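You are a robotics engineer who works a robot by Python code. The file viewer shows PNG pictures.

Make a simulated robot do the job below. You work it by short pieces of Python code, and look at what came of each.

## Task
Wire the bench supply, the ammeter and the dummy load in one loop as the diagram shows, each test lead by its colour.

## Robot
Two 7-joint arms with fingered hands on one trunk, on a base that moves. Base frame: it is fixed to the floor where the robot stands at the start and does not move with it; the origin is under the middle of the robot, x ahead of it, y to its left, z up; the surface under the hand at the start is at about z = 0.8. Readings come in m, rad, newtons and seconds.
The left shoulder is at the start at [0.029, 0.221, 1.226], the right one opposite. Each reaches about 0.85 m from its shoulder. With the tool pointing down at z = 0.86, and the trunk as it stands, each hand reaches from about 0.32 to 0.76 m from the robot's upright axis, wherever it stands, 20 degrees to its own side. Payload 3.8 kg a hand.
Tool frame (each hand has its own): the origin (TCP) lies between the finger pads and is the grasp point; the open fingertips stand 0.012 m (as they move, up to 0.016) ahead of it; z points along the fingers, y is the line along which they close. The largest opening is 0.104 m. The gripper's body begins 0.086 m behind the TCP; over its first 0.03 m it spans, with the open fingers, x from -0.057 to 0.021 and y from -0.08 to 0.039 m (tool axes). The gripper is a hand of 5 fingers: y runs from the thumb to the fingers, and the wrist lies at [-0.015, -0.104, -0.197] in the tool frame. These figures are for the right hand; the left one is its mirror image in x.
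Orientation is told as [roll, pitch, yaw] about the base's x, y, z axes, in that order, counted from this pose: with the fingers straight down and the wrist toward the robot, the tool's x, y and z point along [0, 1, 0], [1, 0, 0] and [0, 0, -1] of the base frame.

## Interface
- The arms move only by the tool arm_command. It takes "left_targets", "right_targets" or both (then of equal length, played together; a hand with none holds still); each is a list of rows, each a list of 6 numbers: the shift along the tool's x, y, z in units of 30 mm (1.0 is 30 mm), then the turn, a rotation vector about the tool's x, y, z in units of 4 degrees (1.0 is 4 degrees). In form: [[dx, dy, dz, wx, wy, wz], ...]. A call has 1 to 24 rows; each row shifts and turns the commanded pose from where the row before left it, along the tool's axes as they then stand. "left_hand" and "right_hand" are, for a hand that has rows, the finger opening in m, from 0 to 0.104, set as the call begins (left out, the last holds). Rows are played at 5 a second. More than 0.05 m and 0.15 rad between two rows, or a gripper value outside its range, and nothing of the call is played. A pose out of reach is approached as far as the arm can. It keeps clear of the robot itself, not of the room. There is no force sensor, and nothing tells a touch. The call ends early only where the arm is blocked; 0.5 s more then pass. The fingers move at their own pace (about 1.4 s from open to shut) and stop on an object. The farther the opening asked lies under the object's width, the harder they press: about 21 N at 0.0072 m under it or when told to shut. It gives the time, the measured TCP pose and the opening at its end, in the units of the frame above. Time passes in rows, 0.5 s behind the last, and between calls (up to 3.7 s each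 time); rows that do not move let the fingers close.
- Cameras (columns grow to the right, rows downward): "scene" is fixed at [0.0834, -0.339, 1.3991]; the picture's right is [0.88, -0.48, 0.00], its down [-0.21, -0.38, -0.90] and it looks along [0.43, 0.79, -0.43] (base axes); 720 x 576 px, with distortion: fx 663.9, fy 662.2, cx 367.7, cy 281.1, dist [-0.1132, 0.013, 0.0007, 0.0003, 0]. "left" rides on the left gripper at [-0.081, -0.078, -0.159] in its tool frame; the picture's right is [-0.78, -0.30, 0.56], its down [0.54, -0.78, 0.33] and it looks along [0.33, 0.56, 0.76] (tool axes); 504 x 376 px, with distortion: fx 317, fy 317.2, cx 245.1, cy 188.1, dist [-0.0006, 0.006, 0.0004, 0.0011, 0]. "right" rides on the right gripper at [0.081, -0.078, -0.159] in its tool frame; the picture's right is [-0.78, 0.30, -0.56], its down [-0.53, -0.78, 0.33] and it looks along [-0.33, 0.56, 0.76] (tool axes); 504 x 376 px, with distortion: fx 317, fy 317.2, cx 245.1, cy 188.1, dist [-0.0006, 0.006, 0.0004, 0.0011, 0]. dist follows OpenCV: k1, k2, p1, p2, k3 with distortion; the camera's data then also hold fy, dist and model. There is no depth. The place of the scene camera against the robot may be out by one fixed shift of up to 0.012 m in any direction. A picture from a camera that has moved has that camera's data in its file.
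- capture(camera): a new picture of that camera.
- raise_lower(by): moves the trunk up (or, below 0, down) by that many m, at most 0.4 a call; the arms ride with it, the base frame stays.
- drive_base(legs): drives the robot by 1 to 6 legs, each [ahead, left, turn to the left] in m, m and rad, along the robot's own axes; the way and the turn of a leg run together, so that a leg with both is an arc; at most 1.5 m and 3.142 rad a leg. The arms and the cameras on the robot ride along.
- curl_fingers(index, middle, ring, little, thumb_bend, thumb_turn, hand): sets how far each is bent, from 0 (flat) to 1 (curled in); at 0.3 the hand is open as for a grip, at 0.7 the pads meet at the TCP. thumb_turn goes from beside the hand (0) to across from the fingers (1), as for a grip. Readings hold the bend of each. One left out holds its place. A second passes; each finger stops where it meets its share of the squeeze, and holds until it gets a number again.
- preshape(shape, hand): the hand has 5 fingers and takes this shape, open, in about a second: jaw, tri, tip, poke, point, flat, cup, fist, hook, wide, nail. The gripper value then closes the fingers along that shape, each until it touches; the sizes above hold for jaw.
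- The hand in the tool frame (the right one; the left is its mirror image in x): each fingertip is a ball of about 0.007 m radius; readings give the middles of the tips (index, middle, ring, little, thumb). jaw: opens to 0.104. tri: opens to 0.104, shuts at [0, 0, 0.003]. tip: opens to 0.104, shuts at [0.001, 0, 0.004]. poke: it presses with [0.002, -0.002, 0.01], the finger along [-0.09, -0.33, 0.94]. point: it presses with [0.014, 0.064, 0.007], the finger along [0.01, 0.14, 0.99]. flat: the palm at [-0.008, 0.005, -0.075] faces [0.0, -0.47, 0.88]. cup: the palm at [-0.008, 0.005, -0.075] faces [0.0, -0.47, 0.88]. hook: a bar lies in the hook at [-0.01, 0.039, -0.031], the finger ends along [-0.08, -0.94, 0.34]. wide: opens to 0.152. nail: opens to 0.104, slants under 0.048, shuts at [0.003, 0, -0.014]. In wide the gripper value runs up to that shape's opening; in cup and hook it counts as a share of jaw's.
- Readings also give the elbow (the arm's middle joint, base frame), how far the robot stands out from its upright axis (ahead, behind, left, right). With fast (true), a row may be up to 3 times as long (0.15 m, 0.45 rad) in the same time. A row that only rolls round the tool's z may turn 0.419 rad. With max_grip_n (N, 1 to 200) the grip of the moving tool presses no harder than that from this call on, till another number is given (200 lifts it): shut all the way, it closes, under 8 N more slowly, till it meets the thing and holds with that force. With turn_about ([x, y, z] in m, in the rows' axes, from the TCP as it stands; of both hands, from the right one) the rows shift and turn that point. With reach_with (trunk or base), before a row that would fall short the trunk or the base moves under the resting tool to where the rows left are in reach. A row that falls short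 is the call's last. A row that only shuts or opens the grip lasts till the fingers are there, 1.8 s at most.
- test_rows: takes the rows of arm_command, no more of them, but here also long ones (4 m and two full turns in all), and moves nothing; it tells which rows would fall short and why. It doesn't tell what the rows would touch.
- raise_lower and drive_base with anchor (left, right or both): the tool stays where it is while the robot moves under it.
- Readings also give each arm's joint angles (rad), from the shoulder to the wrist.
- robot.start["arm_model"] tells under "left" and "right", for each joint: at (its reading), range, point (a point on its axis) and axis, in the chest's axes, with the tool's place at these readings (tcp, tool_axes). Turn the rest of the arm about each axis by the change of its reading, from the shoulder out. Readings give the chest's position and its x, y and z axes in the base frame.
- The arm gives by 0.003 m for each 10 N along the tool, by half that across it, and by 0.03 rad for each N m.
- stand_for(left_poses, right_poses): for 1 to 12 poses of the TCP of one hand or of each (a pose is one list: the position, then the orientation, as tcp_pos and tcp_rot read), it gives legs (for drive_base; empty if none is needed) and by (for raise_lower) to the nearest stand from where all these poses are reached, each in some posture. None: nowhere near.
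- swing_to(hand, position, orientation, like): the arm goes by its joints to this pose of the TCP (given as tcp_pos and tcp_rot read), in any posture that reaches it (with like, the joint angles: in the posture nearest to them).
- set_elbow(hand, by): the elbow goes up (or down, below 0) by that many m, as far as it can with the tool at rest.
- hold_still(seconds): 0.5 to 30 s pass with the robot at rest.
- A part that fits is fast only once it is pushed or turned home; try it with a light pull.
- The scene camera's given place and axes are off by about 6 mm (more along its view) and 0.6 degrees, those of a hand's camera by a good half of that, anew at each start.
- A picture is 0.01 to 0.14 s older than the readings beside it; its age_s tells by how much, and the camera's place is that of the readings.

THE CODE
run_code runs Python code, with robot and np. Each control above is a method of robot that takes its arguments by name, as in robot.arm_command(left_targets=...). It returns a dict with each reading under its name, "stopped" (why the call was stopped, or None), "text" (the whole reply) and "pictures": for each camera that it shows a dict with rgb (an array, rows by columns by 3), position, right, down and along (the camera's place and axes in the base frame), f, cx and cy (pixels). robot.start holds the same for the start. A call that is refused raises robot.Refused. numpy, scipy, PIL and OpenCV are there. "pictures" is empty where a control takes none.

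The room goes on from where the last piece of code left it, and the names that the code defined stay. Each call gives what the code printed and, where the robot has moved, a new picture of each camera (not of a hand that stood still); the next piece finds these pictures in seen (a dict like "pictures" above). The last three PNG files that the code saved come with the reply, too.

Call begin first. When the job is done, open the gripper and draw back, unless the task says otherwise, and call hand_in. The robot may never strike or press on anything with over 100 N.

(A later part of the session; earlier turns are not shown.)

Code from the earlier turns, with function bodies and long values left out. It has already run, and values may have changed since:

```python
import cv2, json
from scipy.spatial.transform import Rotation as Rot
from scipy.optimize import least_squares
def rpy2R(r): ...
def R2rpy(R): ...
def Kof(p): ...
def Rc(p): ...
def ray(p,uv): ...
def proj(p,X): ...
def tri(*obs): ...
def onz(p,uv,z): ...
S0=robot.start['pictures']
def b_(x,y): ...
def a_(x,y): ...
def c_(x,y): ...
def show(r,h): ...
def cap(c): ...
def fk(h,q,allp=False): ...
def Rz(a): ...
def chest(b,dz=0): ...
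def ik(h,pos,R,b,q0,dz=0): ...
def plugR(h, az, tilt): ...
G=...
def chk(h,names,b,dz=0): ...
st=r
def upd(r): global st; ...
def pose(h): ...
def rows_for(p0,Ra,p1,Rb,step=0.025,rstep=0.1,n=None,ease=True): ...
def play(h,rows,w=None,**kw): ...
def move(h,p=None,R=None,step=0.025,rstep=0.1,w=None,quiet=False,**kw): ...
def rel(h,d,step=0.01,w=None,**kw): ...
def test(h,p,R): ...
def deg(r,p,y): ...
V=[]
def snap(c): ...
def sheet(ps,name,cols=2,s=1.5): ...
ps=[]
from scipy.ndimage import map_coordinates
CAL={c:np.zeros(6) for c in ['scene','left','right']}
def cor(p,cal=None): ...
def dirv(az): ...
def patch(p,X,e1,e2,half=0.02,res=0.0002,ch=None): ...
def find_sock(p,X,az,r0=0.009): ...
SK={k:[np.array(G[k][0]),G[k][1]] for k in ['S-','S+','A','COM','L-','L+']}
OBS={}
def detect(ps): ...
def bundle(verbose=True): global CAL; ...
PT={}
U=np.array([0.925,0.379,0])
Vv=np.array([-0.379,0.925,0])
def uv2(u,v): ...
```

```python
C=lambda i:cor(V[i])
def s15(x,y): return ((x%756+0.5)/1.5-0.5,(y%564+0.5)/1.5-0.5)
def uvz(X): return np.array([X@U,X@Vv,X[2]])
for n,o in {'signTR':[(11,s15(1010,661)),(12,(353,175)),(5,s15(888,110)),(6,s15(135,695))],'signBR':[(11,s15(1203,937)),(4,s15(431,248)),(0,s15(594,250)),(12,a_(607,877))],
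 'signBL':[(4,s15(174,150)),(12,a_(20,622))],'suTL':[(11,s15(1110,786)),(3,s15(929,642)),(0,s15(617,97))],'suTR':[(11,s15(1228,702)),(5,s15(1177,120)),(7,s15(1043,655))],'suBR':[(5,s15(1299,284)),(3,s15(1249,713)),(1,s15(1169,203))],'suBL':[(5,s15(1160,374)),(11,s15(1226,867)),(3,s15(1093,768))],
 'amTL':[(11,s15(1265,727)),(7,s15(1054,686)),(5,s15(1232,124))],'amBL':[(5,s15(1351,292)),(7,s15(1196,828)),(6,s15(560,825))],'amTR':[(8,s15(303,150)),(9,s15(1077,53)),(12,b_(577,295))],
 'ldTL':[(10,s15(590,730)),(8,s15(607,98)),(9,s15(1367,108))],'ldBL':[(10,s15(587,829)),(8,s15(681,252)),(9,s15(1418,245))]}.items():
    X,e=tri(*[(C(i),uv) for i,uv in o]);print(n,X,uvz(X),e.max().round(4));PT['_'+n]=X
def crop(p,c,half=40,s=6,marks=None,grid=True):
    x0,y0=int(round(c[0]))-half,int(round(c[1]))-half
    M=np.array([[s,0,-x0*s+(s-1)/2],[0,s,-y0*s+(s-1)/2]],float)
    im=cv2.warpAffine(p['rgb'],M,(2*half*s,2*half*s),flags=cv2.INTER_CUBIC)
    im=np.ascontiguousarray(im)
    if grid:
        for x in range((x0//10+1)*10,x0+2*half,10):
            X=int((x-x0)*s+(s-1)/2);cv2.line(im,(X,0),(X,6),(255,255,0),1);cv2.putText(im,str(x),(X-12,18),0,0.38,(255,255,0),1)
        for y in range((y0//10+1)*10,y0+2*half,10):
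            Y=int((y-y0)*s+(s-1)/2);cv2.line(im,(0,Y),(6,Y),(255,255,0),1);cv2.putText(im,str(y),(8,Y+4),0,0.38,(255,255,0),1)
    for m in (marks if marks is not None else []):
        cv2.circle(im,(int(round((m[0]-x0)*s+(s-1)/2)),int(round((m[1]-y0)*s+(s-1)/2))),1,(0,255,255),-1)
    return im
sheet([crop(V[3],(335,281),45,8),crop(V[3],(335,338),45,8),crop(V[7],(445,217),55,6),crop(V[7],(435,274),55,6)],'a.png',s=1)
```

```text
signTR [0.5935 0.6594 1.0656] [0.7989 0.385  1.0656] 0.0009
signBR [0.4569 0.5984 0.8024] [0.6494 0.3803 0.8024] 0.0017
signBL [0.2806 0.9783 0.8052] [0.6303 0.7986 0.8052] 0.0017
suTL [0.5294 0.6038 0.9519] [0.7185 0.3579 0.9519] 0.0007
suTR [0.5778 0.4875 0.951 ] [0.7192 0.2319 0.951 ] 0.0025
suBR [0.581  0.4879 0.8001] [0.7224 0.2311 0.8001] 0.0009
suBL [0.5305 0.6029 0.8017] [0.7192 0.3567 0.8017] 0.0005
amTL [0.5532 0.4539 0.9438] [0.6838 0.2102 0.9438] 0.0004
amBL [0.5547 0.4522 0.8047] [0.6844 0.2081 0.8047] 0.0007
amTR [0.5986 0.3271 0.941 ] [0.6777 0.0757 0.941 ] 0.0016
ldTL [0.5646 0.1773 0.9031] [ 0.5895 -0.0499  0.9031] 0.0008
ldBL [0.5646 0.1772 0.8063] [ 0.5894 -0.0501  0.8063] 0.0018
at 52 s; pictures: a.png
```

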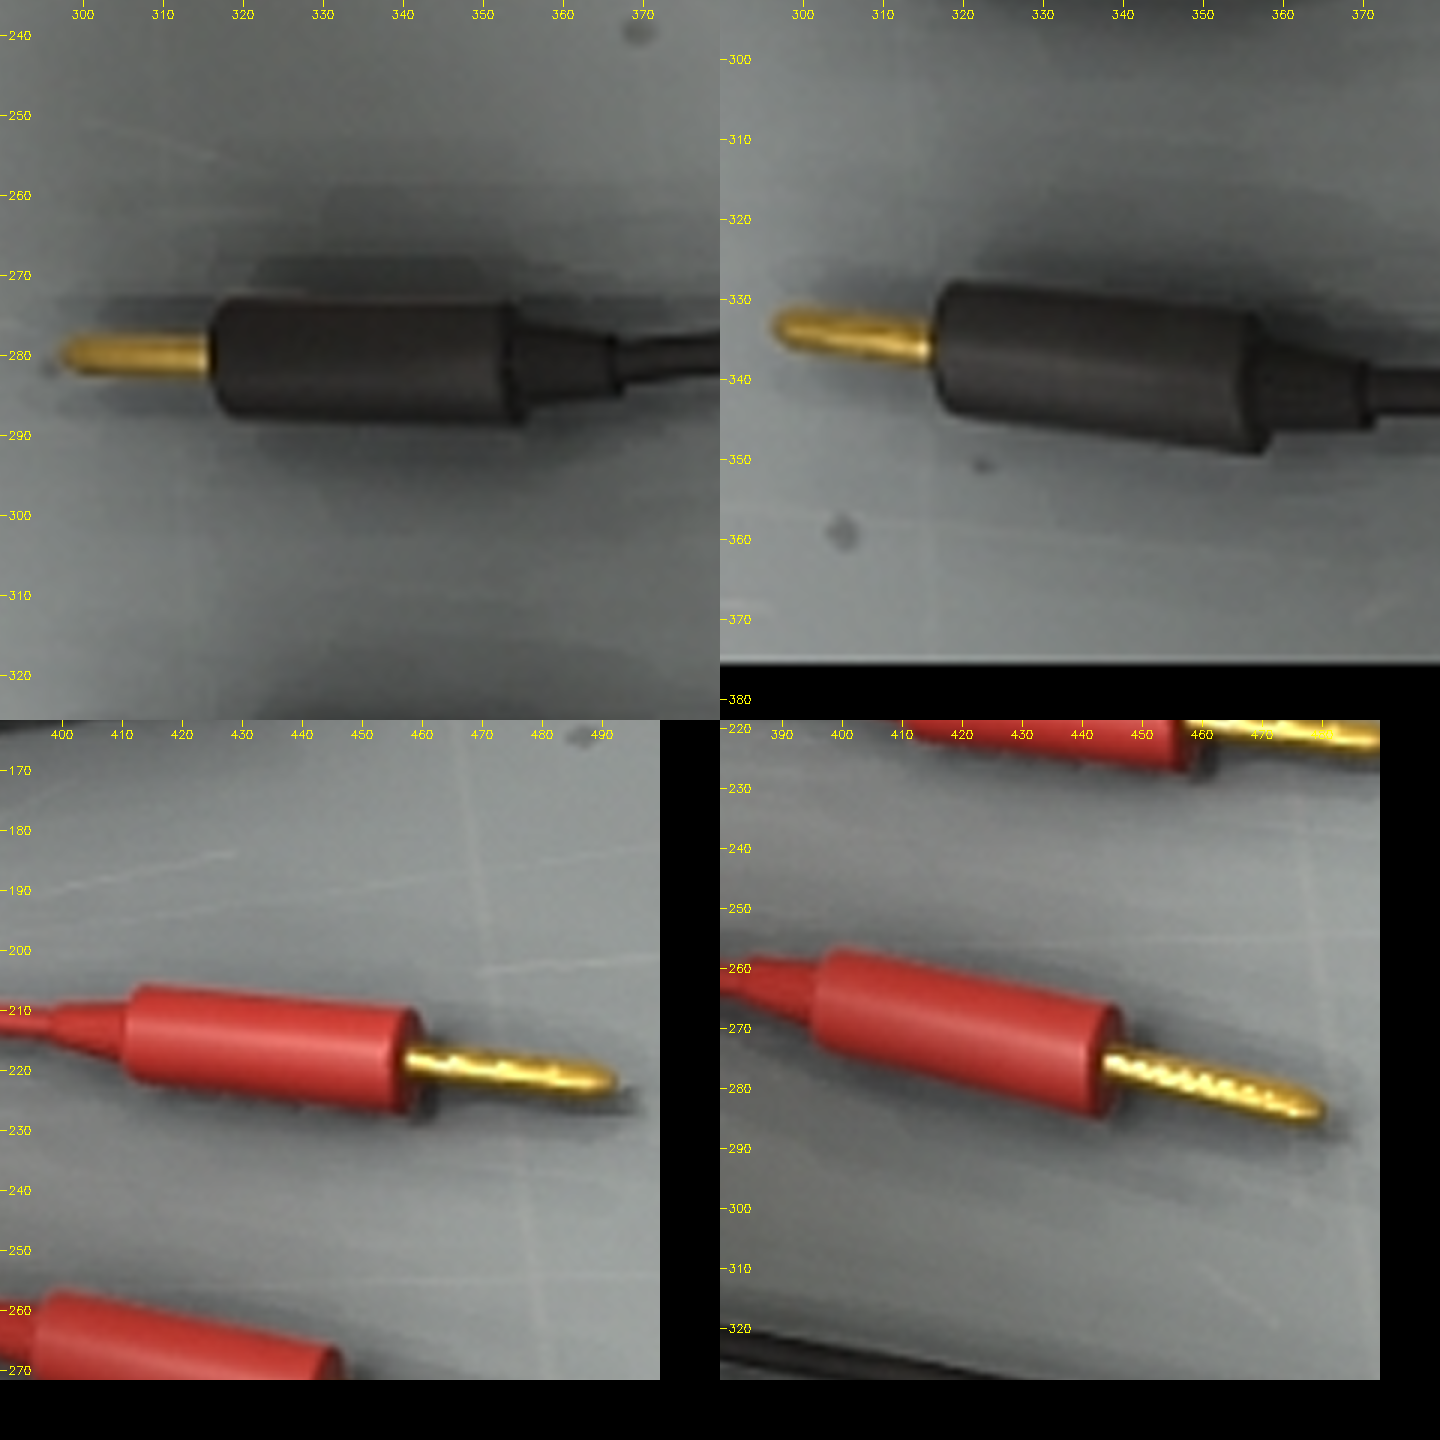

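```python
P=np.array([0.38,0.30,1.02]);vd=P-C(12)['position'];vd/=np.linalg.norm(vd)
zt=np.array([0,0,-1.]);zt=zt-vd*(zt@vd);zt/=np.linalg.norm(zt)
Ra=np.array([vd,np.cross(zt,vd),zt]).T; Rb=np.array([np.cross(vd,zt),vd,zt]).T
print(np.degrees(R2rpy(Ra)),np.degrees(R2rpy(Rb)))
def gridview(p,X,e1,e2,half=0.14,res=0.0003):
    im=np.ascontiguousarray(patch(cor(p),X,e1,e2,half,res));n=im.shape[0]//2
    for g in np.arange(-0.14,0.141,0.02):
        k=int(round(n+g/res));cv2.line(im,(k,0),(k,2*n),(0,200,255),1);cv2.line(im,(0,k),(2*n,k),(0,200,255),1)
    return im
out=[]
for R,e in [(Ra,1),(Rb,0)]:
    print(test('left',P,R))
    move('left',P,R,w=0.012);robot.hold_still(seconds=0.5);p=snap('scene');t,Rm=pose('left')
    out.append(gridview(p,t-0.08*Rm[:,2],Rm[:,e],Rm[:,2]))
sheet(out,'a.png',s=1)
# plug size
for n,i,pp in [('r1',7,[(411,213.8),(457,218.2),(492.5,222),(398,212)]),('r2',7,[(396,264.5),(443.5,275.5),(480.5,284)]),('k1',3,[(354.3,281.2),(318,280.2),(297,280),(367,281.3)]),('k2',3,[(357,340.7),(318.5,336.2),(296.3,333.5),(371,342)])]:
    X=[onz(C(i),uv,0.8075) for uv in pp];print(n,np.array(X),[round(np.linalg.norm(X[k]-X[0]),4) for k in range(1,len(X))])
X=onz(C(7),(435,216),0.8075);print('diam',np.linalg.norm(X-C(7)['position'])*0+((X-C(7)['position'])@C(7)['along'])*16.6/317)
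for n,o in {'k1tip':[(3,(297,280)),(1,s15(1310,365)),(11,s15(1322,1034)),(6,s15(493,1100)),(7,s15(1060,1084))],'r1tip':[(7,(492.5,222)),(2,s15(633,624)),(8,s15(494,327)),(9,s15(1236,260))]}.items(): print(n,*tri(*[(C(i),uv) for i,uv in o]))
print('speck',*tri((C(3),(369.5,239.5)),(C(4),s15(605,371)),(C(5),s15(1412,396)),(C(6),s15(517,944))))
```

```text
[-28.287    0.     -24.4193] [ 0.     28.287  65.5807]
every row is in reach
left fingertips at the last pose, as now bent (base frame): [[0.396, 0.281, 1.02], [0.402, 0.295, 1.012], [0.393, 0.346, 1.056], [0.398, 0.359, 1.056], [0.358, 0.308, 1.017]]
left at [0.3796 0.3003 1.0188] [-28.5   0.2 -24.5] err 0.0013 0.005 w 0.0127 q [-0.188, 1.019, 0.457, 2.047, 1.691, -1.354, -0.017]
every row is in reach
left fingertips at the last pose, as now bent (base frame): [[0.392, 0.306, 1.012], [0.376, 0.314, 1.013], [0.365, 0.329, 1.073], [0.356, 0.336, 1.08], [0.374, 0.288, 1.025]]
left at [0.3797 0.2982 1.0228] [-0.2 28.2 65.4] err 0.0033 0.004 w 0.0127 q [-0.34, 1.969, 0.335, 2.149, 1.677, -1.333, 1.873]
r1 [[0.5405 0.3227 0.8075]
 [0.5446 0.2947 0.8075]
 [0.5471 0.2763 0.8075]
 [0.5396 0.3319 0.8075]] [np.float64(0.0283), np.float64(0.0469), np.float64(0.0092)]
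r2 [[0.5012 0.3177 0.8075]
 [0.505  0.2894 0.8075]
 [0.5074 0.271  0.8075]] [np.float64(0.0286), np.float64(0.0471)]
k1 [[0.4224 0.412  0.8075]
 [0.4134 0.4386 0.8075]
 [0.4074 0.4556 0.8075]
 [0.4255 0.4035 0.8075]] [np.float64(0.0281), np.float64(0.0461), np.float64(0.009)]
k2 [[0.3848 0.399  0.8075]
 [0.3755 0.4254 0.8075]
 [0.3697 0.4423 0.8075]
 [0.388  0.3903 0.8075]] [np.float64(0.028), np.float64(0.0459), np.float64(0.0093)]
diam 0.011416305218350653
k1tip [0.3992 0.4449 0.8185] [0.0101 0.0091 0.0076 0.0086 0.0298]
r1tip [0.548  0.2767 0.805 ] [0.0004 0.0009 0.0011 0.001 ]
speck [0.4705 0.4346 0.8211] [0.0316 0.0342 0.0093 0.008 ]
at 60 s; pictures: scene, left, a.png
```

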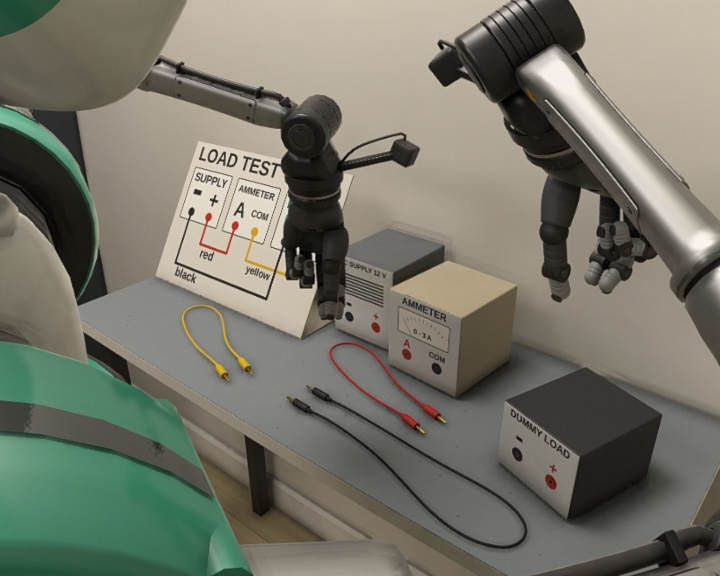

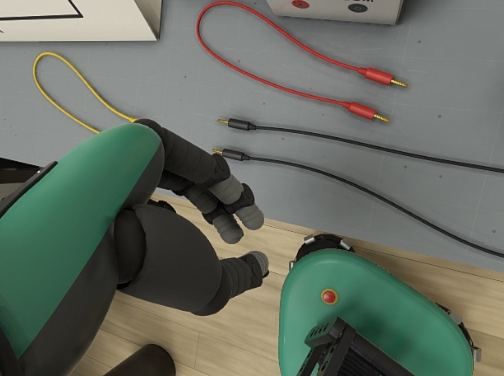

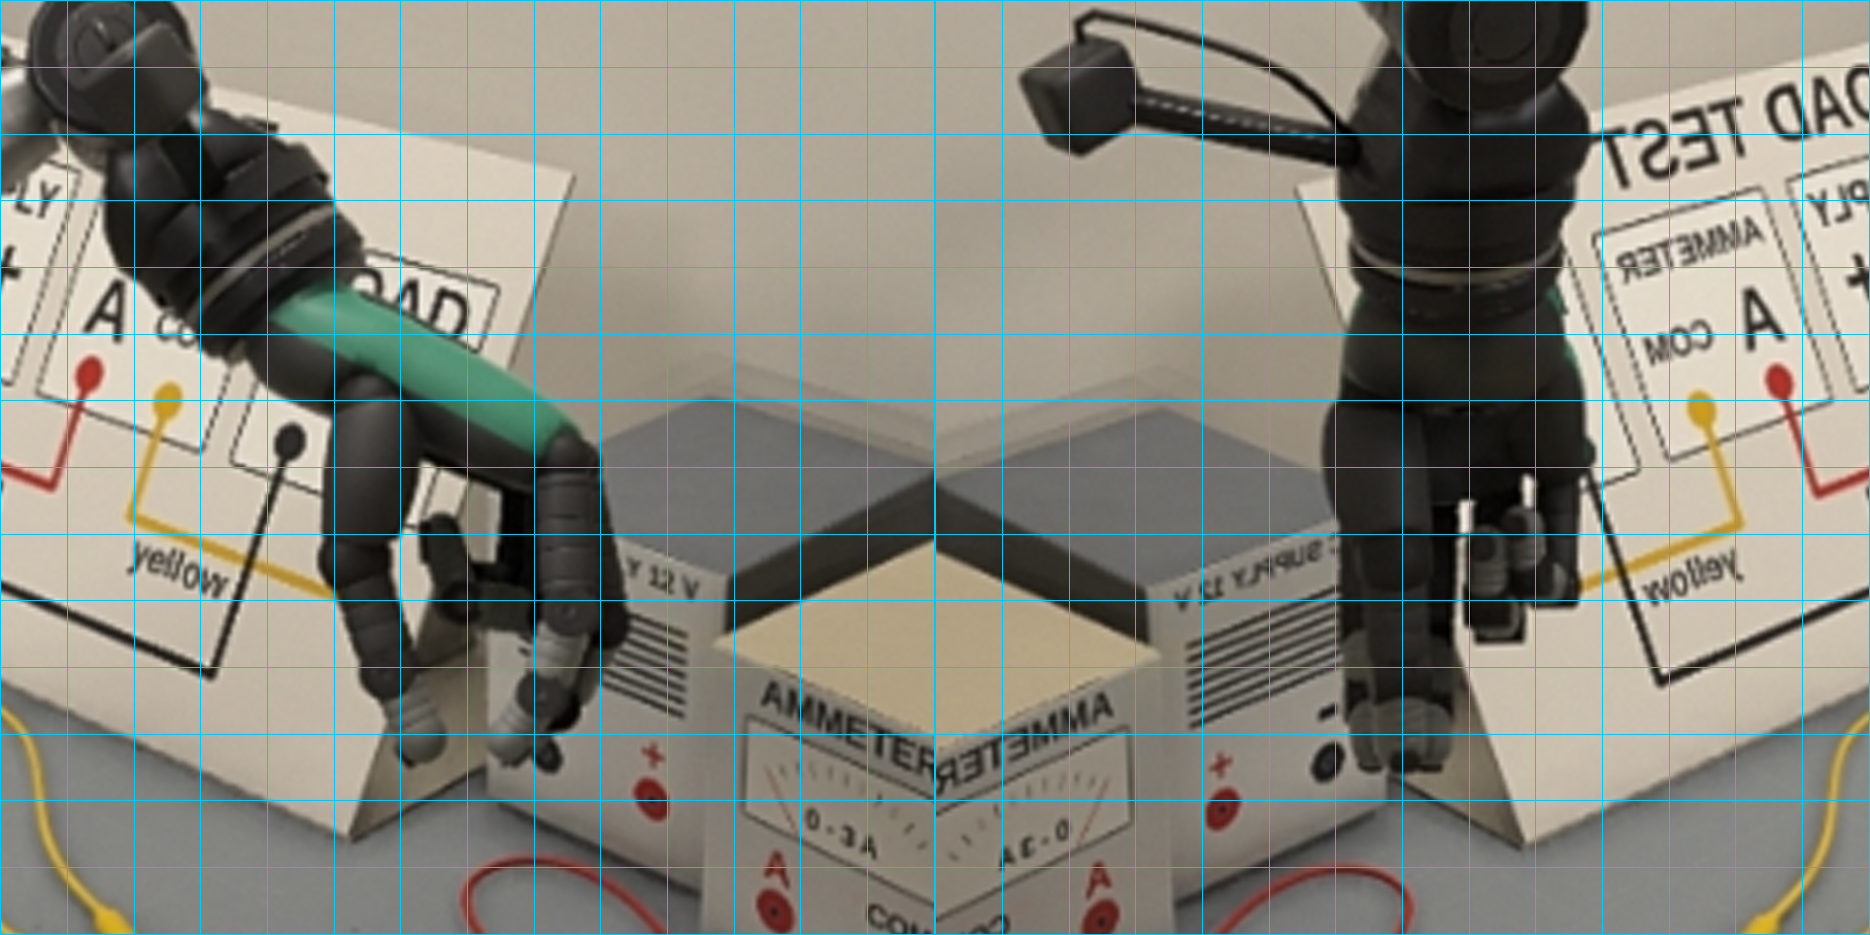

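```python
print('leg',uvz(onz(C(12),(262,513),0)))
for n,o in {'k1tip':[(3,(297,280)),(1,s15(1310,365)),(11,s15(1322,1034)),(6,s15(493,1100)),(4,s15(497,486)),(5,s15(1370,542))],'k2tip':[(3,(296.3,333.5)),(1,s15(1367,413)),(11,s15(1323,1104)),(7,s15(1060,1084)),(2,s15(526,1055))],
 'sp':[(4,s15(605,371)),(5,s15(1412,396)),(6,s15(517,944))],'sp2':[(8,s15(577,329)),(9,s15(1300,289)),(10,s15(540,887))],'sp3':[(8,s15(677,413)),(9,s15(1339,395)),(10,s15(584,956))]}.items(): print(n,*tri(*[(C(i),uv) for i,uv in o]))
def plugR(h,az,tilt=5,roll=0,pitch=0):
    a=np.radians(az);t=np.radians(tilt);d=np.array([np.cos(a),np.sin(a),0]);dn=np.array([0,0,-1.])
    z=dn*np.cos(t)+d*np.sin(t);fw=d*np.cos(t)-dn*np.sin(t)
    x=fw if h=='right' else -fw
    R=np.array([x,np.cross(z,x),z]).T
    return Rot.from_rotvec(d*np.radians(roll)*(1 if h=='right' else -1)).as_matrix()@R
print(uvz(plugR('right',22,5,20)@np.array([-0.015,-0.104,-0.197])))
def chk(h,names,b,dz=0,q0=[0.8,0.6,-1.0,1.5,0.6,-1.0,1.0]):
    print(h,b)
    for n,roll in names:
        p,az=G[n];p=np.array(p)
        if n[0].isupper(): p=p-0.017*dirv(az)
        q,e,mg,P=ik(h,p,plugR(h,az,5,roll),b,np.array(q0),dz)
        print('  ',n,round(e,3),round(mg,2),q.round(2),'elbow',uvz(P[3]).round(2),'wrist',uvz(P[5]).round(2))
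for u,v,hd in [(0.08,0.45,22),(0.1,0.48,22),(0.1,0.45,30)]:
    chk('right',[('k1',0),('k2',0),('S-',20),('L-',0)],tuple(np.r_[uv2(u,v),np.radians(hd)].round(3).tolist()))
```

```text
leg [0.8252 0.758  0.    ]
k1tip [0.4074 0.4556 0.8057] [0.0008 0.0016 0.0015 0.0004 0.0004 0.0008]
k2tip [0.3688 0.4421 0.8056] [0.0012 0.0004 0.0009 0.0006 0.0011]
sp [0.4803 0.4501 0.8116] [0.0187 0.0222 0.0046]
sp2 [0.5363 0.2312 0.8004] [0.0003 0.0006 0.0006]
sp3 [0.5021 0.2116 0.744 ] [0.0113 0.0059 0.006 ]
[-0.0319  0.0312  0.2188]
right (-0.097, 0.447, 0.384)
   k1 0.0 0.54 [ 0.5   1.   -0.91  1.97  0.42 -1.02  1.11] elbow [ 0.2  -0.    1.07] wrist [0.44 0.21 1.02]
   k2 0.0 0.41 [ 0.38  1.08 -0.86  2.1   0.35 -1.03  1.19] elbow [ 0.17 -0.02  1.08] wrist [0.4  0.21 1.02]
   S- 0.0 0.51 [ 1.3   0.19 -1.43  0.77  1.   -1.5   2.24] elbow [0.38 0.2  1.13] wrist [0.67 0.35 1.07]
   L- 0.0 0.42 [ 1.11  1.06 -1.36  1.32  0.81 -1.58  2.27] elbow [ 0.25 -0.01  1.15] wrist [0.56 0.04 1.04]
right (-0.089, 0.482, 0.384)
   k1 0.0 0.48 [ 0.39  1.12 -0.83  2.03  0.43 -0.95  1.12] elbow [0.19 0.01 1.09] wrist [0.44 0.21 1.02]
   k2 0.0 0.35 [ 0.27  1.2  -0.8   2.16  0.35 -0.94  1.22] elbow [ 0.17 -0.01  1.11] wrist [0.4  0.21 1.02]
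   S- 0.0 0.49 [ 1.3   0.36 -1.47  1.01  1.03 -1.51  2.31] elbow [0.4  0.18 1.13] wrist [0.67 0.35 1.07]
   L- 0.0 0.46 [ 1.03  1.14 -1.29  1.35  0.8  -1.55  2.23] elbow [0.25 0.   1.15] wrist [0.56 0.04 1.04]
right (-0.078, 0.454, 0.524)
   k1 0.0 0.38 [ 0.23  1.23 -0.75  2.14  0.34 -0.97  1.33] elbow [ 0.24 -0.03  1.12] wrist [0.44 0.21 1.02]
   k2 0.0 0.26 [ 0.14  1.33 -0.76  2.26  0.25 -0.98  1.47] elbow [ 0.22 -0.04  1.14] wrist [0.4  0.21 1.02]
   S- 0.0 0.47 [ 1.28  0.54 -1.48  1.18  1.07 -1.54  2.44] elbow [0.42 0.15 1.14] wrist [0.67 0.35 1.07]
   L- 0.0 0.45 [ 0.82  1.35 -1.15  1.54  0.86 -1.56  2.37] elbow [ 0.27 -0.03  1.17] wrist [0.56 0.04 1.04]
at 60 s; pictures: none, as the robot has not moved
```

```python
move('left',[0.33,0.42,1.12],deg(0,0,10),w=0.03)
q,e,mg,P=ik('right',[0.42,-0.2,1.08],deg(0,0,0),(0,0,0),np.array([0.5,1.0,-0.9,1.97,0.42,-1.0,1.1]));print(q,e,mg)
try:
    r=upd(robot.swing_to(hand='right',position=[0.42,-0.2,1.08],orientation=[0,0,0],like=[float(x) for x in q]));print(r['text'])
except robot.Refused as ex: print('refused',ex)
```

```text
left at [0.3311 0.4229 1.118 ] [0.  0.1 9.6] err 0.0037 0.007 w 0.0306 q [-0.222, 0.955, 0.955, 2.361, 1.173, -1.803, 0.368]
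[ 1.6197  1.2722 -1.3712  2.3674  1.1233 -1.406   1.1133] 4.364023860486072e-05 0.14583933298213392
time: 67.5
left_tcp_pos: [0.3316, 0.4227, 1.1182]
left_tcp_rot: [0.002, 0.005, 0.172]
left_width: 0.0306
left_shape: tri
left_bend: [0.58, 0.59, 0.95, 0.96, 0.59, 1.0]
left_fingertips: [[-0.0092, 0.0212, 0.0042], [0.009, 0.0221, 0.0046], [0.0253, -0.0069, -0.0551], [0.0359, -0.0081, -0.0617], [0.0001, -0.0233, 0.0026]]
left_joint angles: [-0.227, 0.949, 0.948, 2.361, 1.162, -1.798, 0.37]
left_elbow: [0.0024, 0.4727, 1.0789]
right_tcp_pos: [0.4204, -0.2005, 1.0797]
right_tcp_rot: [0.003, 0.004, -0.004]
right_width: 0.0287
right_shape: tri
right_bend: [0.58, 0.59, 0.95, 0.96, 0.59, 1.0]
right_fingertips: [[0.0086, 0.0224, 0.0038], [-0.0083, 0.0221, 0.0043], [-0.0248, -0.0081, -0.0553], [-0.0372, -0.0081, -0.0623], [0.0, -0.0235, 0.0035]]
right_joint angles: [1.497, 1.264, -1.255, 2.363, 1.103, -1.429, 1.1]
right_elbow: [0.1464, -0.4918, 1.2222]
trunk travel left (down, up): [-0.3, 0.156]
robot x, y, heading: [0.0025, -0.0029, -0.004]
stands out: [0.48, 0.316, 0.542, 0.559]
chest position: [-0.011, -0.0005, 1.232]
chest axes: [[0.998, 0.0, -0.0636], [0.0, 1.0, 0.0], [0.0636, 0.0, 0.998]]
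at 68 s; pictures: scene, right, left
```

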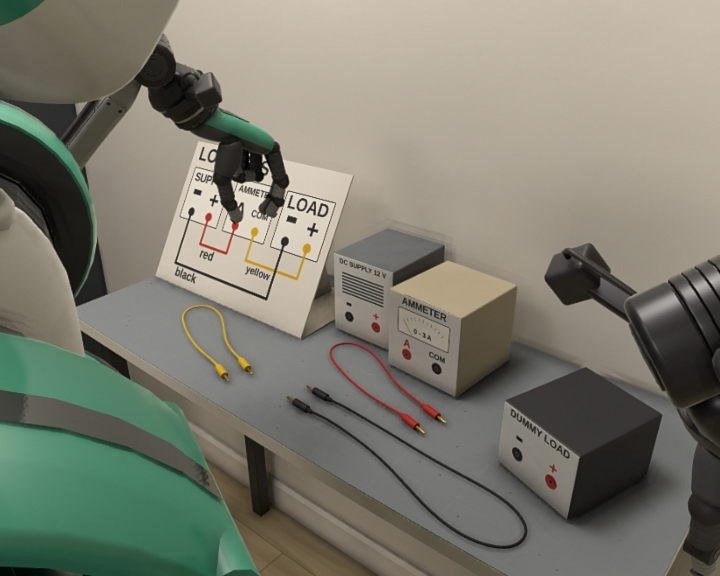

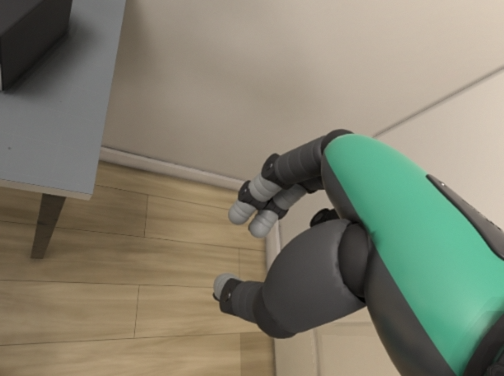

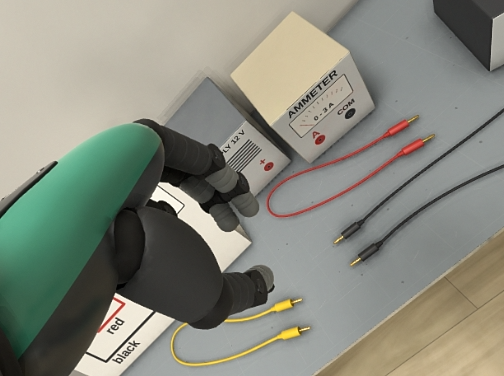

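```python
ps=[]
for p,o in [([0.28,0.48,1.12],(0,25,80)),([0.20,0.60,1.15],(25,25,100))]:
    print(test('left',p,deg(*o))[:200])
    move('left',p,deg(*o));ps.append(snap('left'))
sheet(ps,'a.png')
for p in ps: print([uvz(onz(cor(p),uv,0)).round(2) for uv in [(300,10),(500,10),(500,370),(250,370)]])
```

```text
every row is in reach
left fingertips at the last pose, as now bent (base frame): [[0.291, 0.496, 1.107], [0.273, 0.499, 1.107], [0.257, 0.5, 1.173], [0.246, 0.504, 1.18], [0.275, 0.457, 1.127]]
left at [0.2782 0.4795 1.1195] [-0.3 25.  79.8] err 0.0019 0.005 w 0.0306 q [-1.047, 1.234, 1.567, 2.105, 1.435, -2.012, 1.515]
left hand would fall short: row 2, 3, 4, 5, 6, 7, 8, 9, 10, 11, 12, 13, 14, 15, 16, 17, 18, 19, 20 (row 2: joint 1, 6 at its end (1 is at the shoulder); short by 0.005 m and 0.017 rad; another posture
left at [0.2723 0.4879 1.1205] [ 1.1 25.5 81.1] err 0.1366 0.406 w 0.0306 q [-1.089, 1.23, 1.6, 2.077, 1.436, -2.019, 1.492]
[array([1.01, 0.84, 0.  ]), array([1.16, 0.18, 0.  ]), array([ 0.09, -0.34,  0.  ]), array([-0.47,  0.39,  0.  ])]
[array([0.97, 0.86, 0.  ]), array([1.13, 0.21, 0.  ]), array([ 0.07, -0.32,  0.  ]), array([-0.52,  0.4 ,  0.  ])]
at 71 s; pictures: scene, left, a.png
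```

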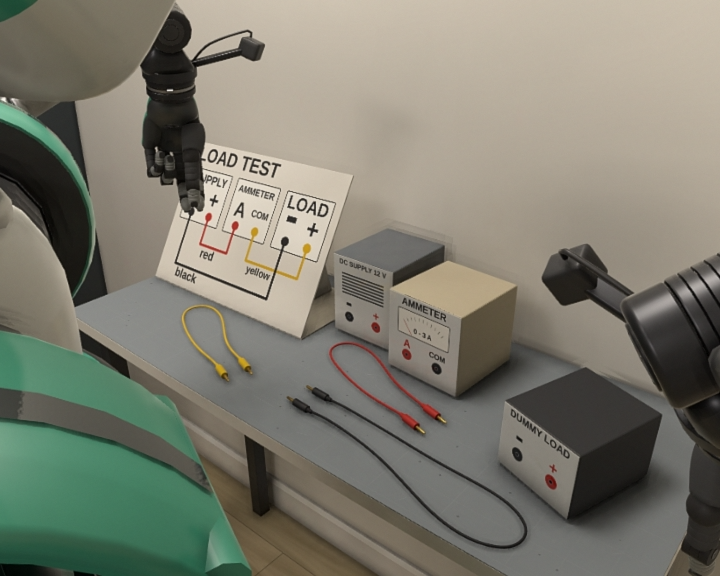

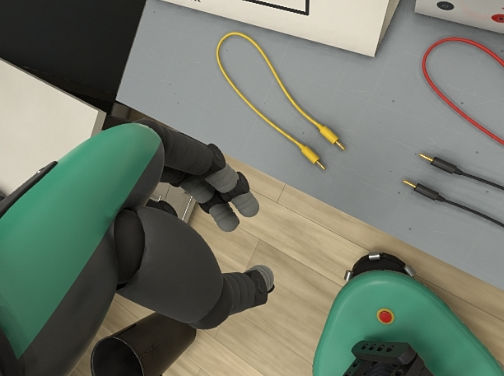

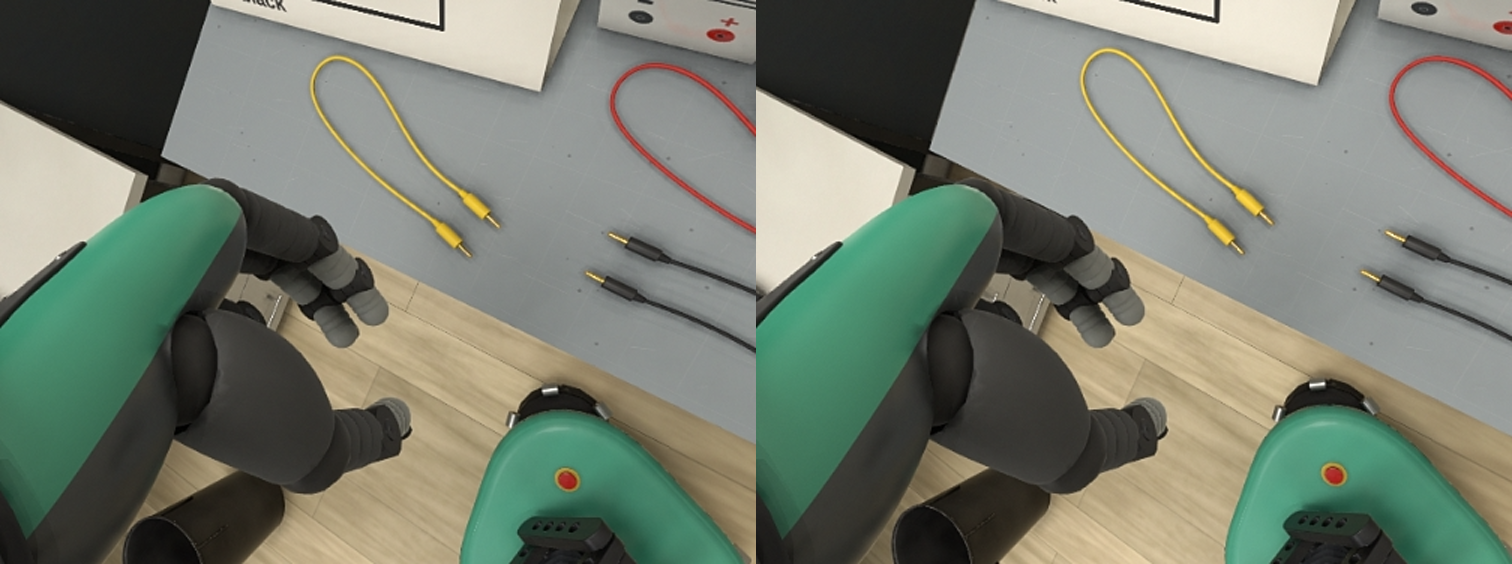

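```python
p=cor(ps[0])
for n,uv,z in [('binbase',s15(284,505),0),('binbase2',s15(270,528),0),('binbase3',s15(275,485),0),('binrim',s15(200,545),0.3),('binrimC',s15(162,552),0.3),('binrimL',s15(124,555),0.3),('wheel',s15(555,386),0.08),('baseL',s15(462,540),0.2),('baseR',s15(740,545),0.2),('estop',s15(567,480),0.25),('cabtop',s15(148,175),0.8),('cabtop2',s15(0,105),0.8)]:
    X=onz(p,uv,z);print(n,X.round(3),uvz(X).round(3))
for uv in [s15(350,564),s15(385,465)]: print('cab foot',uvz(onz(C(0),uv,0)))
print(uvz(onz(C(4),s15(262,550),0)),uvz(onz(C(4),s15(230,564),0)))
move('left',[0.26,0.55,1.12],deg(0,0,40))
print(test('left',[0.12,0.62,1.05],deg(25,10,40))[:300])
```

```text
binbase [-0.754  0.458  0.   ] [-0.524  0.709  0.   ]
binbase2 [-0.851  0.431  0.   ] [-0.624  0.721  0.   ]
binbase3 [-0.738  0.524  0.   ] [-0.484  0.764  0.   ]
binrim [-0.796  0.52   0.3  ] [-0.539  0.783  0.3  ]
binrimC [-0.928  0.575  0.3  ] [-0.64   0.883  0.3  ]
binrimL [-1.062  0.643  0.3  ] [-0.739  0.997  0.3  ]
wheel [0.161 0.261 0.08 ] [0.248 0.181 0.08 ]
baseL [-0.222  0.137  0.2  ] [-0.154  0.211  0.2  ]
baseR [ 0.236 -0.141  0.2  ] [ 0.165 -0.22   0.2  ]
estop [0.077 0.132 0.25 ] [0.121 0.093 0.25 ]
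cabtop [0.057 0.91  0.8  ] [0.398 0.82  0.8  ]
cabtop2 [-0.082  1.224  0.8  ] [0.388 1.163 0.8  ]
cab foot [2.0356 2.1367 0.    ]
cab foot [0.1728 0.9801 0.    ]
[-0.1577  0.9474  0.    ] [1.6012 3.0237 0.    ]
left at [0.2603 0.5518 1.1196] [ 0.1  0.  40.2] err 0.0019 0.004 w 0.0306 q [-0.84, 0.89, 1.515, 2.253, 1.133, -1.663, 0.557]
every row is in reach
left fingertips at the last pose, as now bent (base frame): [[0.14, 0.629, 1.04], [0.13, 0.642, 1.047], [0.123, 0.622, 1.111], [0.119, 0.628, 1.122], [0.101, 0.607, 1.052]]
at 73 s; pictures: scene, left
```

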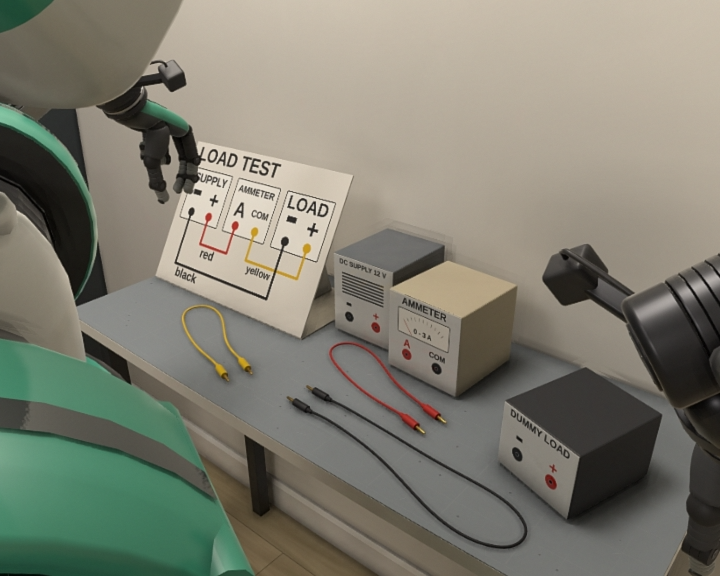

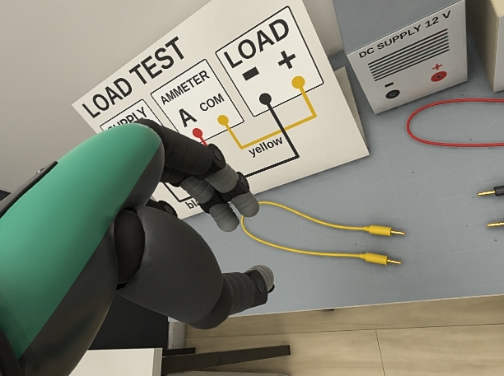

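```python
p2=cor(snap('left'))
X,e=tri((p,s15(148,175)),(p2,(162,349)));print('cab top corner',uvz(X),e)
print('leg foot',uvz(onz(p2,(289,350),0)))
move('left',[0.30,0.38,1.15],deg(0,0,10))
print(st['left_elbow'],st['stands out'])
```

```text
cab top corner [0.3825 0.9007 0.7256] [0.0002 0.0002]
leg foot [0.3489 0.9594 0.    ]
left at [0.2989 0.3793 1.1495] [ 0.5  0.  10.1] err 0.0014 0.009 w 0.0306 q [-0.747, 1.119, 1.478, 2.492, 1.449, -1.672, 0.599]
[-0.042, 0.4944, 1.151] [0.48, 0.316, 0.562, 0.559]
at 75 s; pictures: scene, left
```

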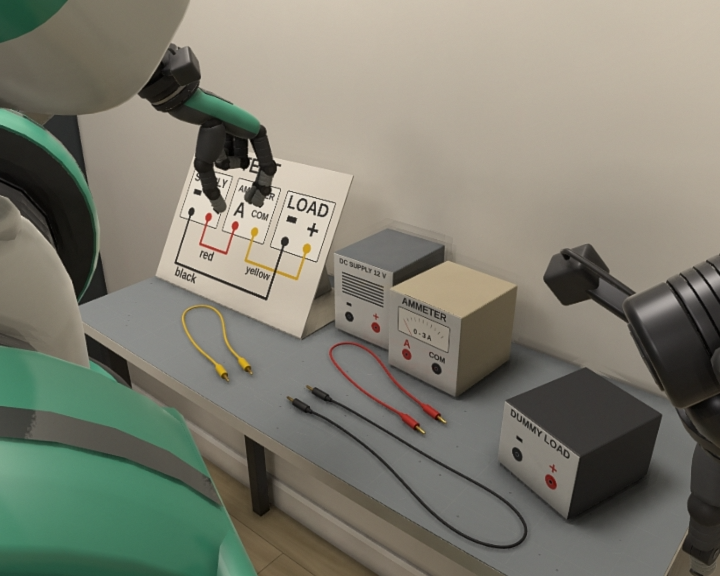

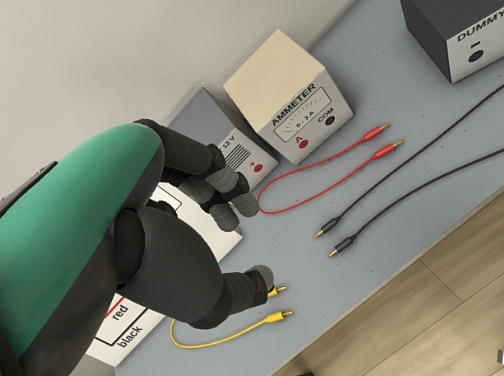

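```python
r=upd(robot.drive_base(legs=[[0,0,0.39],[0.08,0.455,0]]));print(r['text'])
ps=[snap('left'),snap('right'),snap('scene')]
for p in ps:
    for k,(X,az) in SK.items():
        f=find_sock(p,X,az)
        if f is not None: print(p['cam'],k,f[0]-proj(cor(p),X))
```

```text
time: 80.0
left_tcp_pos: [0.0297, 0.9225, 1.1487]
left_tcp_rot: [0.002, 0.002, 0.566]
left_width: 0.0306
left_shape: tri
left_bend: [0.58, 0.59, 0.95, 0.96, 0.59, 1.0]
left_fingertips: [[-0.0092, 0.0212, 0.0042], [0.009, 0.0221, 0.0046], [0.0253, -0.0069, -0.0551], [0.0359, -0.0081, -0.0617], [0.0001, -0.0233, 0.0026]]
left_joint angles: [-0.744, 1.117, 1.477, 2.487, 1.457, -1.67, 0.593]
left_elbow: [-0.3319, 0.8981, 1.1536]
right_tcp_pos: [0.362, 0.4345, 1.0799]
right_tcp_rot: [0.001, 0.002, 0.393]
right_width: 0.0287
right_shape: tri
right_bend: [0.58, 0.59, 0.95, 0.96, 0.59, 1.0]
right_fingertips: [[0.0086, 0.0224, 0.0038], [-0.0083, 0.0221, 0.0043], [-0.0248, -0.0081, -0.0553], [-0.0372, -0.0081, -0.0623], [0.0, -0.0235, 0.0035]]
right_joint angles: [1.539, 1.264, -1.278, 2.365, 1.121, -1.433, 1.101]
right_elbow: [0.2194, 0.0602, 1.2238]
trunk travel left (down, up): [-0.298, 0.158]
robot x, y, heading: [-0.1, 0.4566, 0.399]
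stands out: [0.48, 0.333, 0.563, 0.557]
chest position: [-0.1126, 0.4536, 1.2266]
chest axes: [[0.9206, 0.3846, -0.0674], [-0.3856, 0.9227, -0.0009], [0.0619, 0.0268, 0.9977]]
right S- [ 2.4055 -0.7997]
right S+ [ 2.3708 -0.7557]
right L- [ 2.9076 -0.1037]
right L+ [3.0374 0.01  ]
scene S- [0.0658 0.082 ]
scene S+ [-0.0456 -0.0019]
scene A [ 0.0023 -0.0554]
scene COM [ 0.0154 -0.0741]
scene L- [-0.0099  0.0114]
scene L+ [-0.0307  0.0217]
at 80 s; pictures: scene, right, left
```

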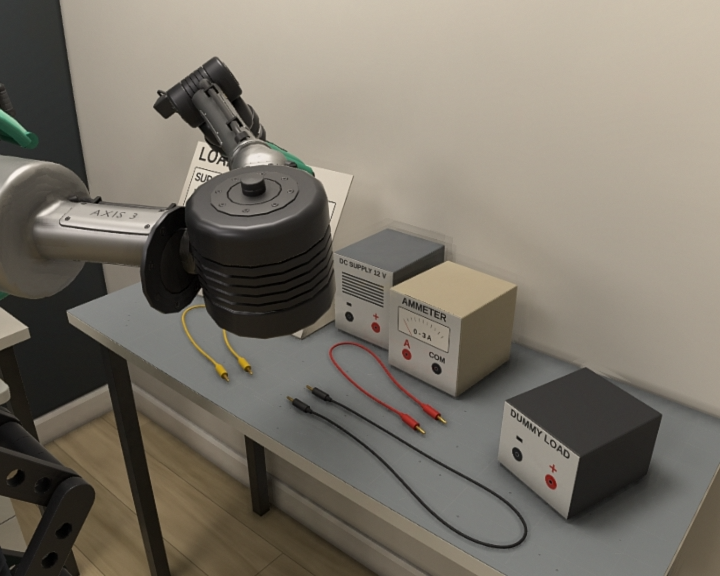

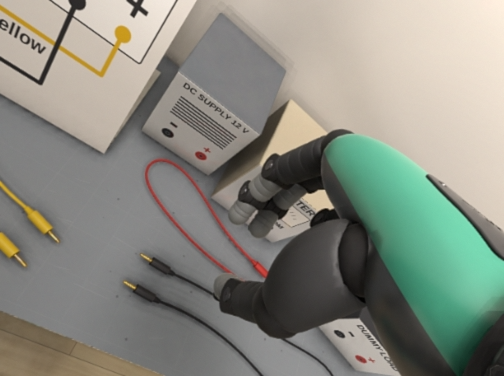

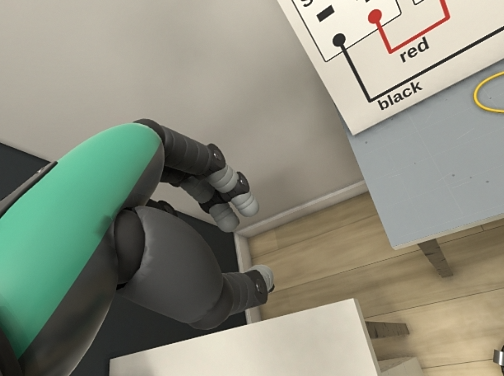

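```python
def T(u,v,z): return U*u+Vv*v+np.array([0,0,z])
def safe_move(h,p,R,**kw):
    t=test(h,p,R)
    if not t.startswith('every row'): print('NOT MOVED',t[:400]);return False
    move(h,p,R,**kw);return True
ps=[ps[1]]
for p,o in [(T(.57,.25,.92),(0,-10,0)),(T(.57,.22,.90),(0,0,-35)),(T(.55,.12,.92),(0,-25,22)),(T(.56,.07,.90),(-20,-25,-5)),(T(.47,-.15,.93),(0,-15,0)),(T(.46,-.15,.90),(0,-10,-40)),(T(.52,.10,.98),(15,-5,35))]:
    if safe_move('right',p,deg(*o)): robot.hold_still(seconds=0.5);ps.append(snap('right'))
sheet(ps,'a.png',cols=3,s=1)
detect(ps);bundle()
```

```text
right at [0.4325 0.4471 0.9192] [  0.1 -10.    0.1] err 0.0008 0.002 w 0.0287 q [1.22, 1.021, -1.529, 2.122, 0.389, -1.429, 1.648]
right at [0.4436 0.4182 0.9014] [ -0.1  -0.2 -34.9] err 0.0019 0.005 w 0.0287 q [1.19, 0.864, -1.414, 1.878, 0.651, -1.759, 1.981]
right at [0.4645 0.3192 0.9185] [  0.2 -25.   21.9] err 0.0020 0.003 w 0.0287 q [1.038, 1.593, -1.55, 2.18, -0.157, -0.604, 1.71]
right at [0.4907 0.2774 0.8977] [-20.2 -25.   -5.2] err 0.0025 0.006 w 0.0287 q [1.121, 1.213, -1.604, 2.042, 0.04, -1.531, 1.607]
right at [0.4934 0.0395 0.9319] [  0.2 -14.9  -0.1] err 0.0026 0.004 w 0.0287 q [0.908, 1.937, -1.44, 1.826, 0.496, -0.222, 1.358]
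right at [0.4814 0.0351 0.902 ] [ -0.1 -10.2 -39.9] err 0.0023 0.004 w 0.0287 q [1.079, 1.747, -1.518, 1.888, 0.538, -1.014, 1.77]
right at [0.4423 0.2901 0.9794] [14.9 -5.1 35.3] err 0.0011 0.006 w 0.0287 q [1.059, 1.721, -1.239, 1.991, 1.841, -0.578, -0.04]
21 right S- [167.2 132.5] r 0.0092 sc 0.93 sd 0.00014
21 right S+ [200.3 155.4] r 0.0091 sc 0.93 sd 0.00010
21 right L- [339.1 333.6] r 0.0091 sc 0.92 sd 0.00017
21 right L+ [360.4 358.8] r 0.0091 sc 0.91 sd 0.00012
23 right S- [ 98.7 108.9] r 0.0094 sc 0.93 sd 0.00010
23 right S+ [164.2 131.5] r 0.0094 sc 0.94 sd 0.00011
24 right S+ [ 35.7 106.6] r 0.0095 sc 0.93 sd 0.00008
24 right A [175.  121.6] r 0.0095 sc 0.92 sd 0.00007
24 right COM [227.2 111.1] r 0.0094 sc 0.91 sd 0.00012
25 right S- [21.  63.1] r 0.0095 sc 0.93 sd 0.00004
25 right S+ [ 83.2 103.4] r 0.0095 sc 0.93 sd 0.00004
25 right A [155.3 173. ] r 0.0095 sc 0.93 sd 0.00005
25 right COM [204.4 206.2] r 0.0094 sc 0.93 sd 0.00008
25 right L- [351.9 367.2] r 0.0094 sc 0.77 sd 0.00013
26 right COM [ 90.6 119.2] r 0.0096 sc 0.91 sd 0.00008
26 right L- [254.3 266.4] r 0.0094 sc 0.91 sd 0.00009
27 right L- [ 87.3 164.6] r 0.0095 sc 0.92 sd 0.00007
27 right L+ [152.3 199.6] r 0.0095 sc 0.93 sd 0.00010
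28 right L+ [ 96.5 173.2] r 0.0096 sc 0.92 sd 0.00011
29 right S- [137.9  82.2] r 0.0093 sc 0.94 sd 0.00012
29 right S+ [174.1 108. ] r 0.0092 sc 0.94 sd 0.00009
29 right A [216.  162.7] r 0.0092 sc 0.94 sd 0.00013
29 right L- [362.3 360.4] r 0.0094 sc 0.93 sd 0.00015
A [0.5642 0.4169 0.8398] [0.0003 0.0003 0.0004]
COM [0.5833 0.36   0.8397] [0.0003 0.0003 0.0004]
L+ [0.5672 0.0845 0.8402] [0.0004 0.0003 0.0006]
L- [0.564  0.1444 0.8402] [0.0003 0.0003 0.0005]
S+ [0.5622 0.5151 0.8401] [0.0003 0.0003 0.0005]
S- [0.5394 0.5706 0.84  ] [0.0003 0.0003 0.0005]
scene [ 0.0056  0.0002 -0.0014 -0.0046 -0.0081 -0.0065] [0.0048 0.0052 0.0032 0.0045 0.0041 0.0052]
left [ 0.0034  0.0042  0.0035  0.001  -0.0014 -0.0029] [0.0006 0.0005 0.0004 0.0011 0.0012 0.001 ]
right [ 0.0003 -0.0002  0.0034  0.0011 -0.0016  0.0041] [0.0005 0.0005 0.0003 0.0011 0.0013 0.0008]
rms px 0.08829303022735739 pose noise [0.0002 0.0002 0.0001 0.0008 0.0009 0.0003]
S- S+ dist 0.0600 az 22.38
A COM dist 0.0600 az 18.50
L- L+ dist 0.0600 az 3.01
at 100 s; pictures: scene, right, a.png
```

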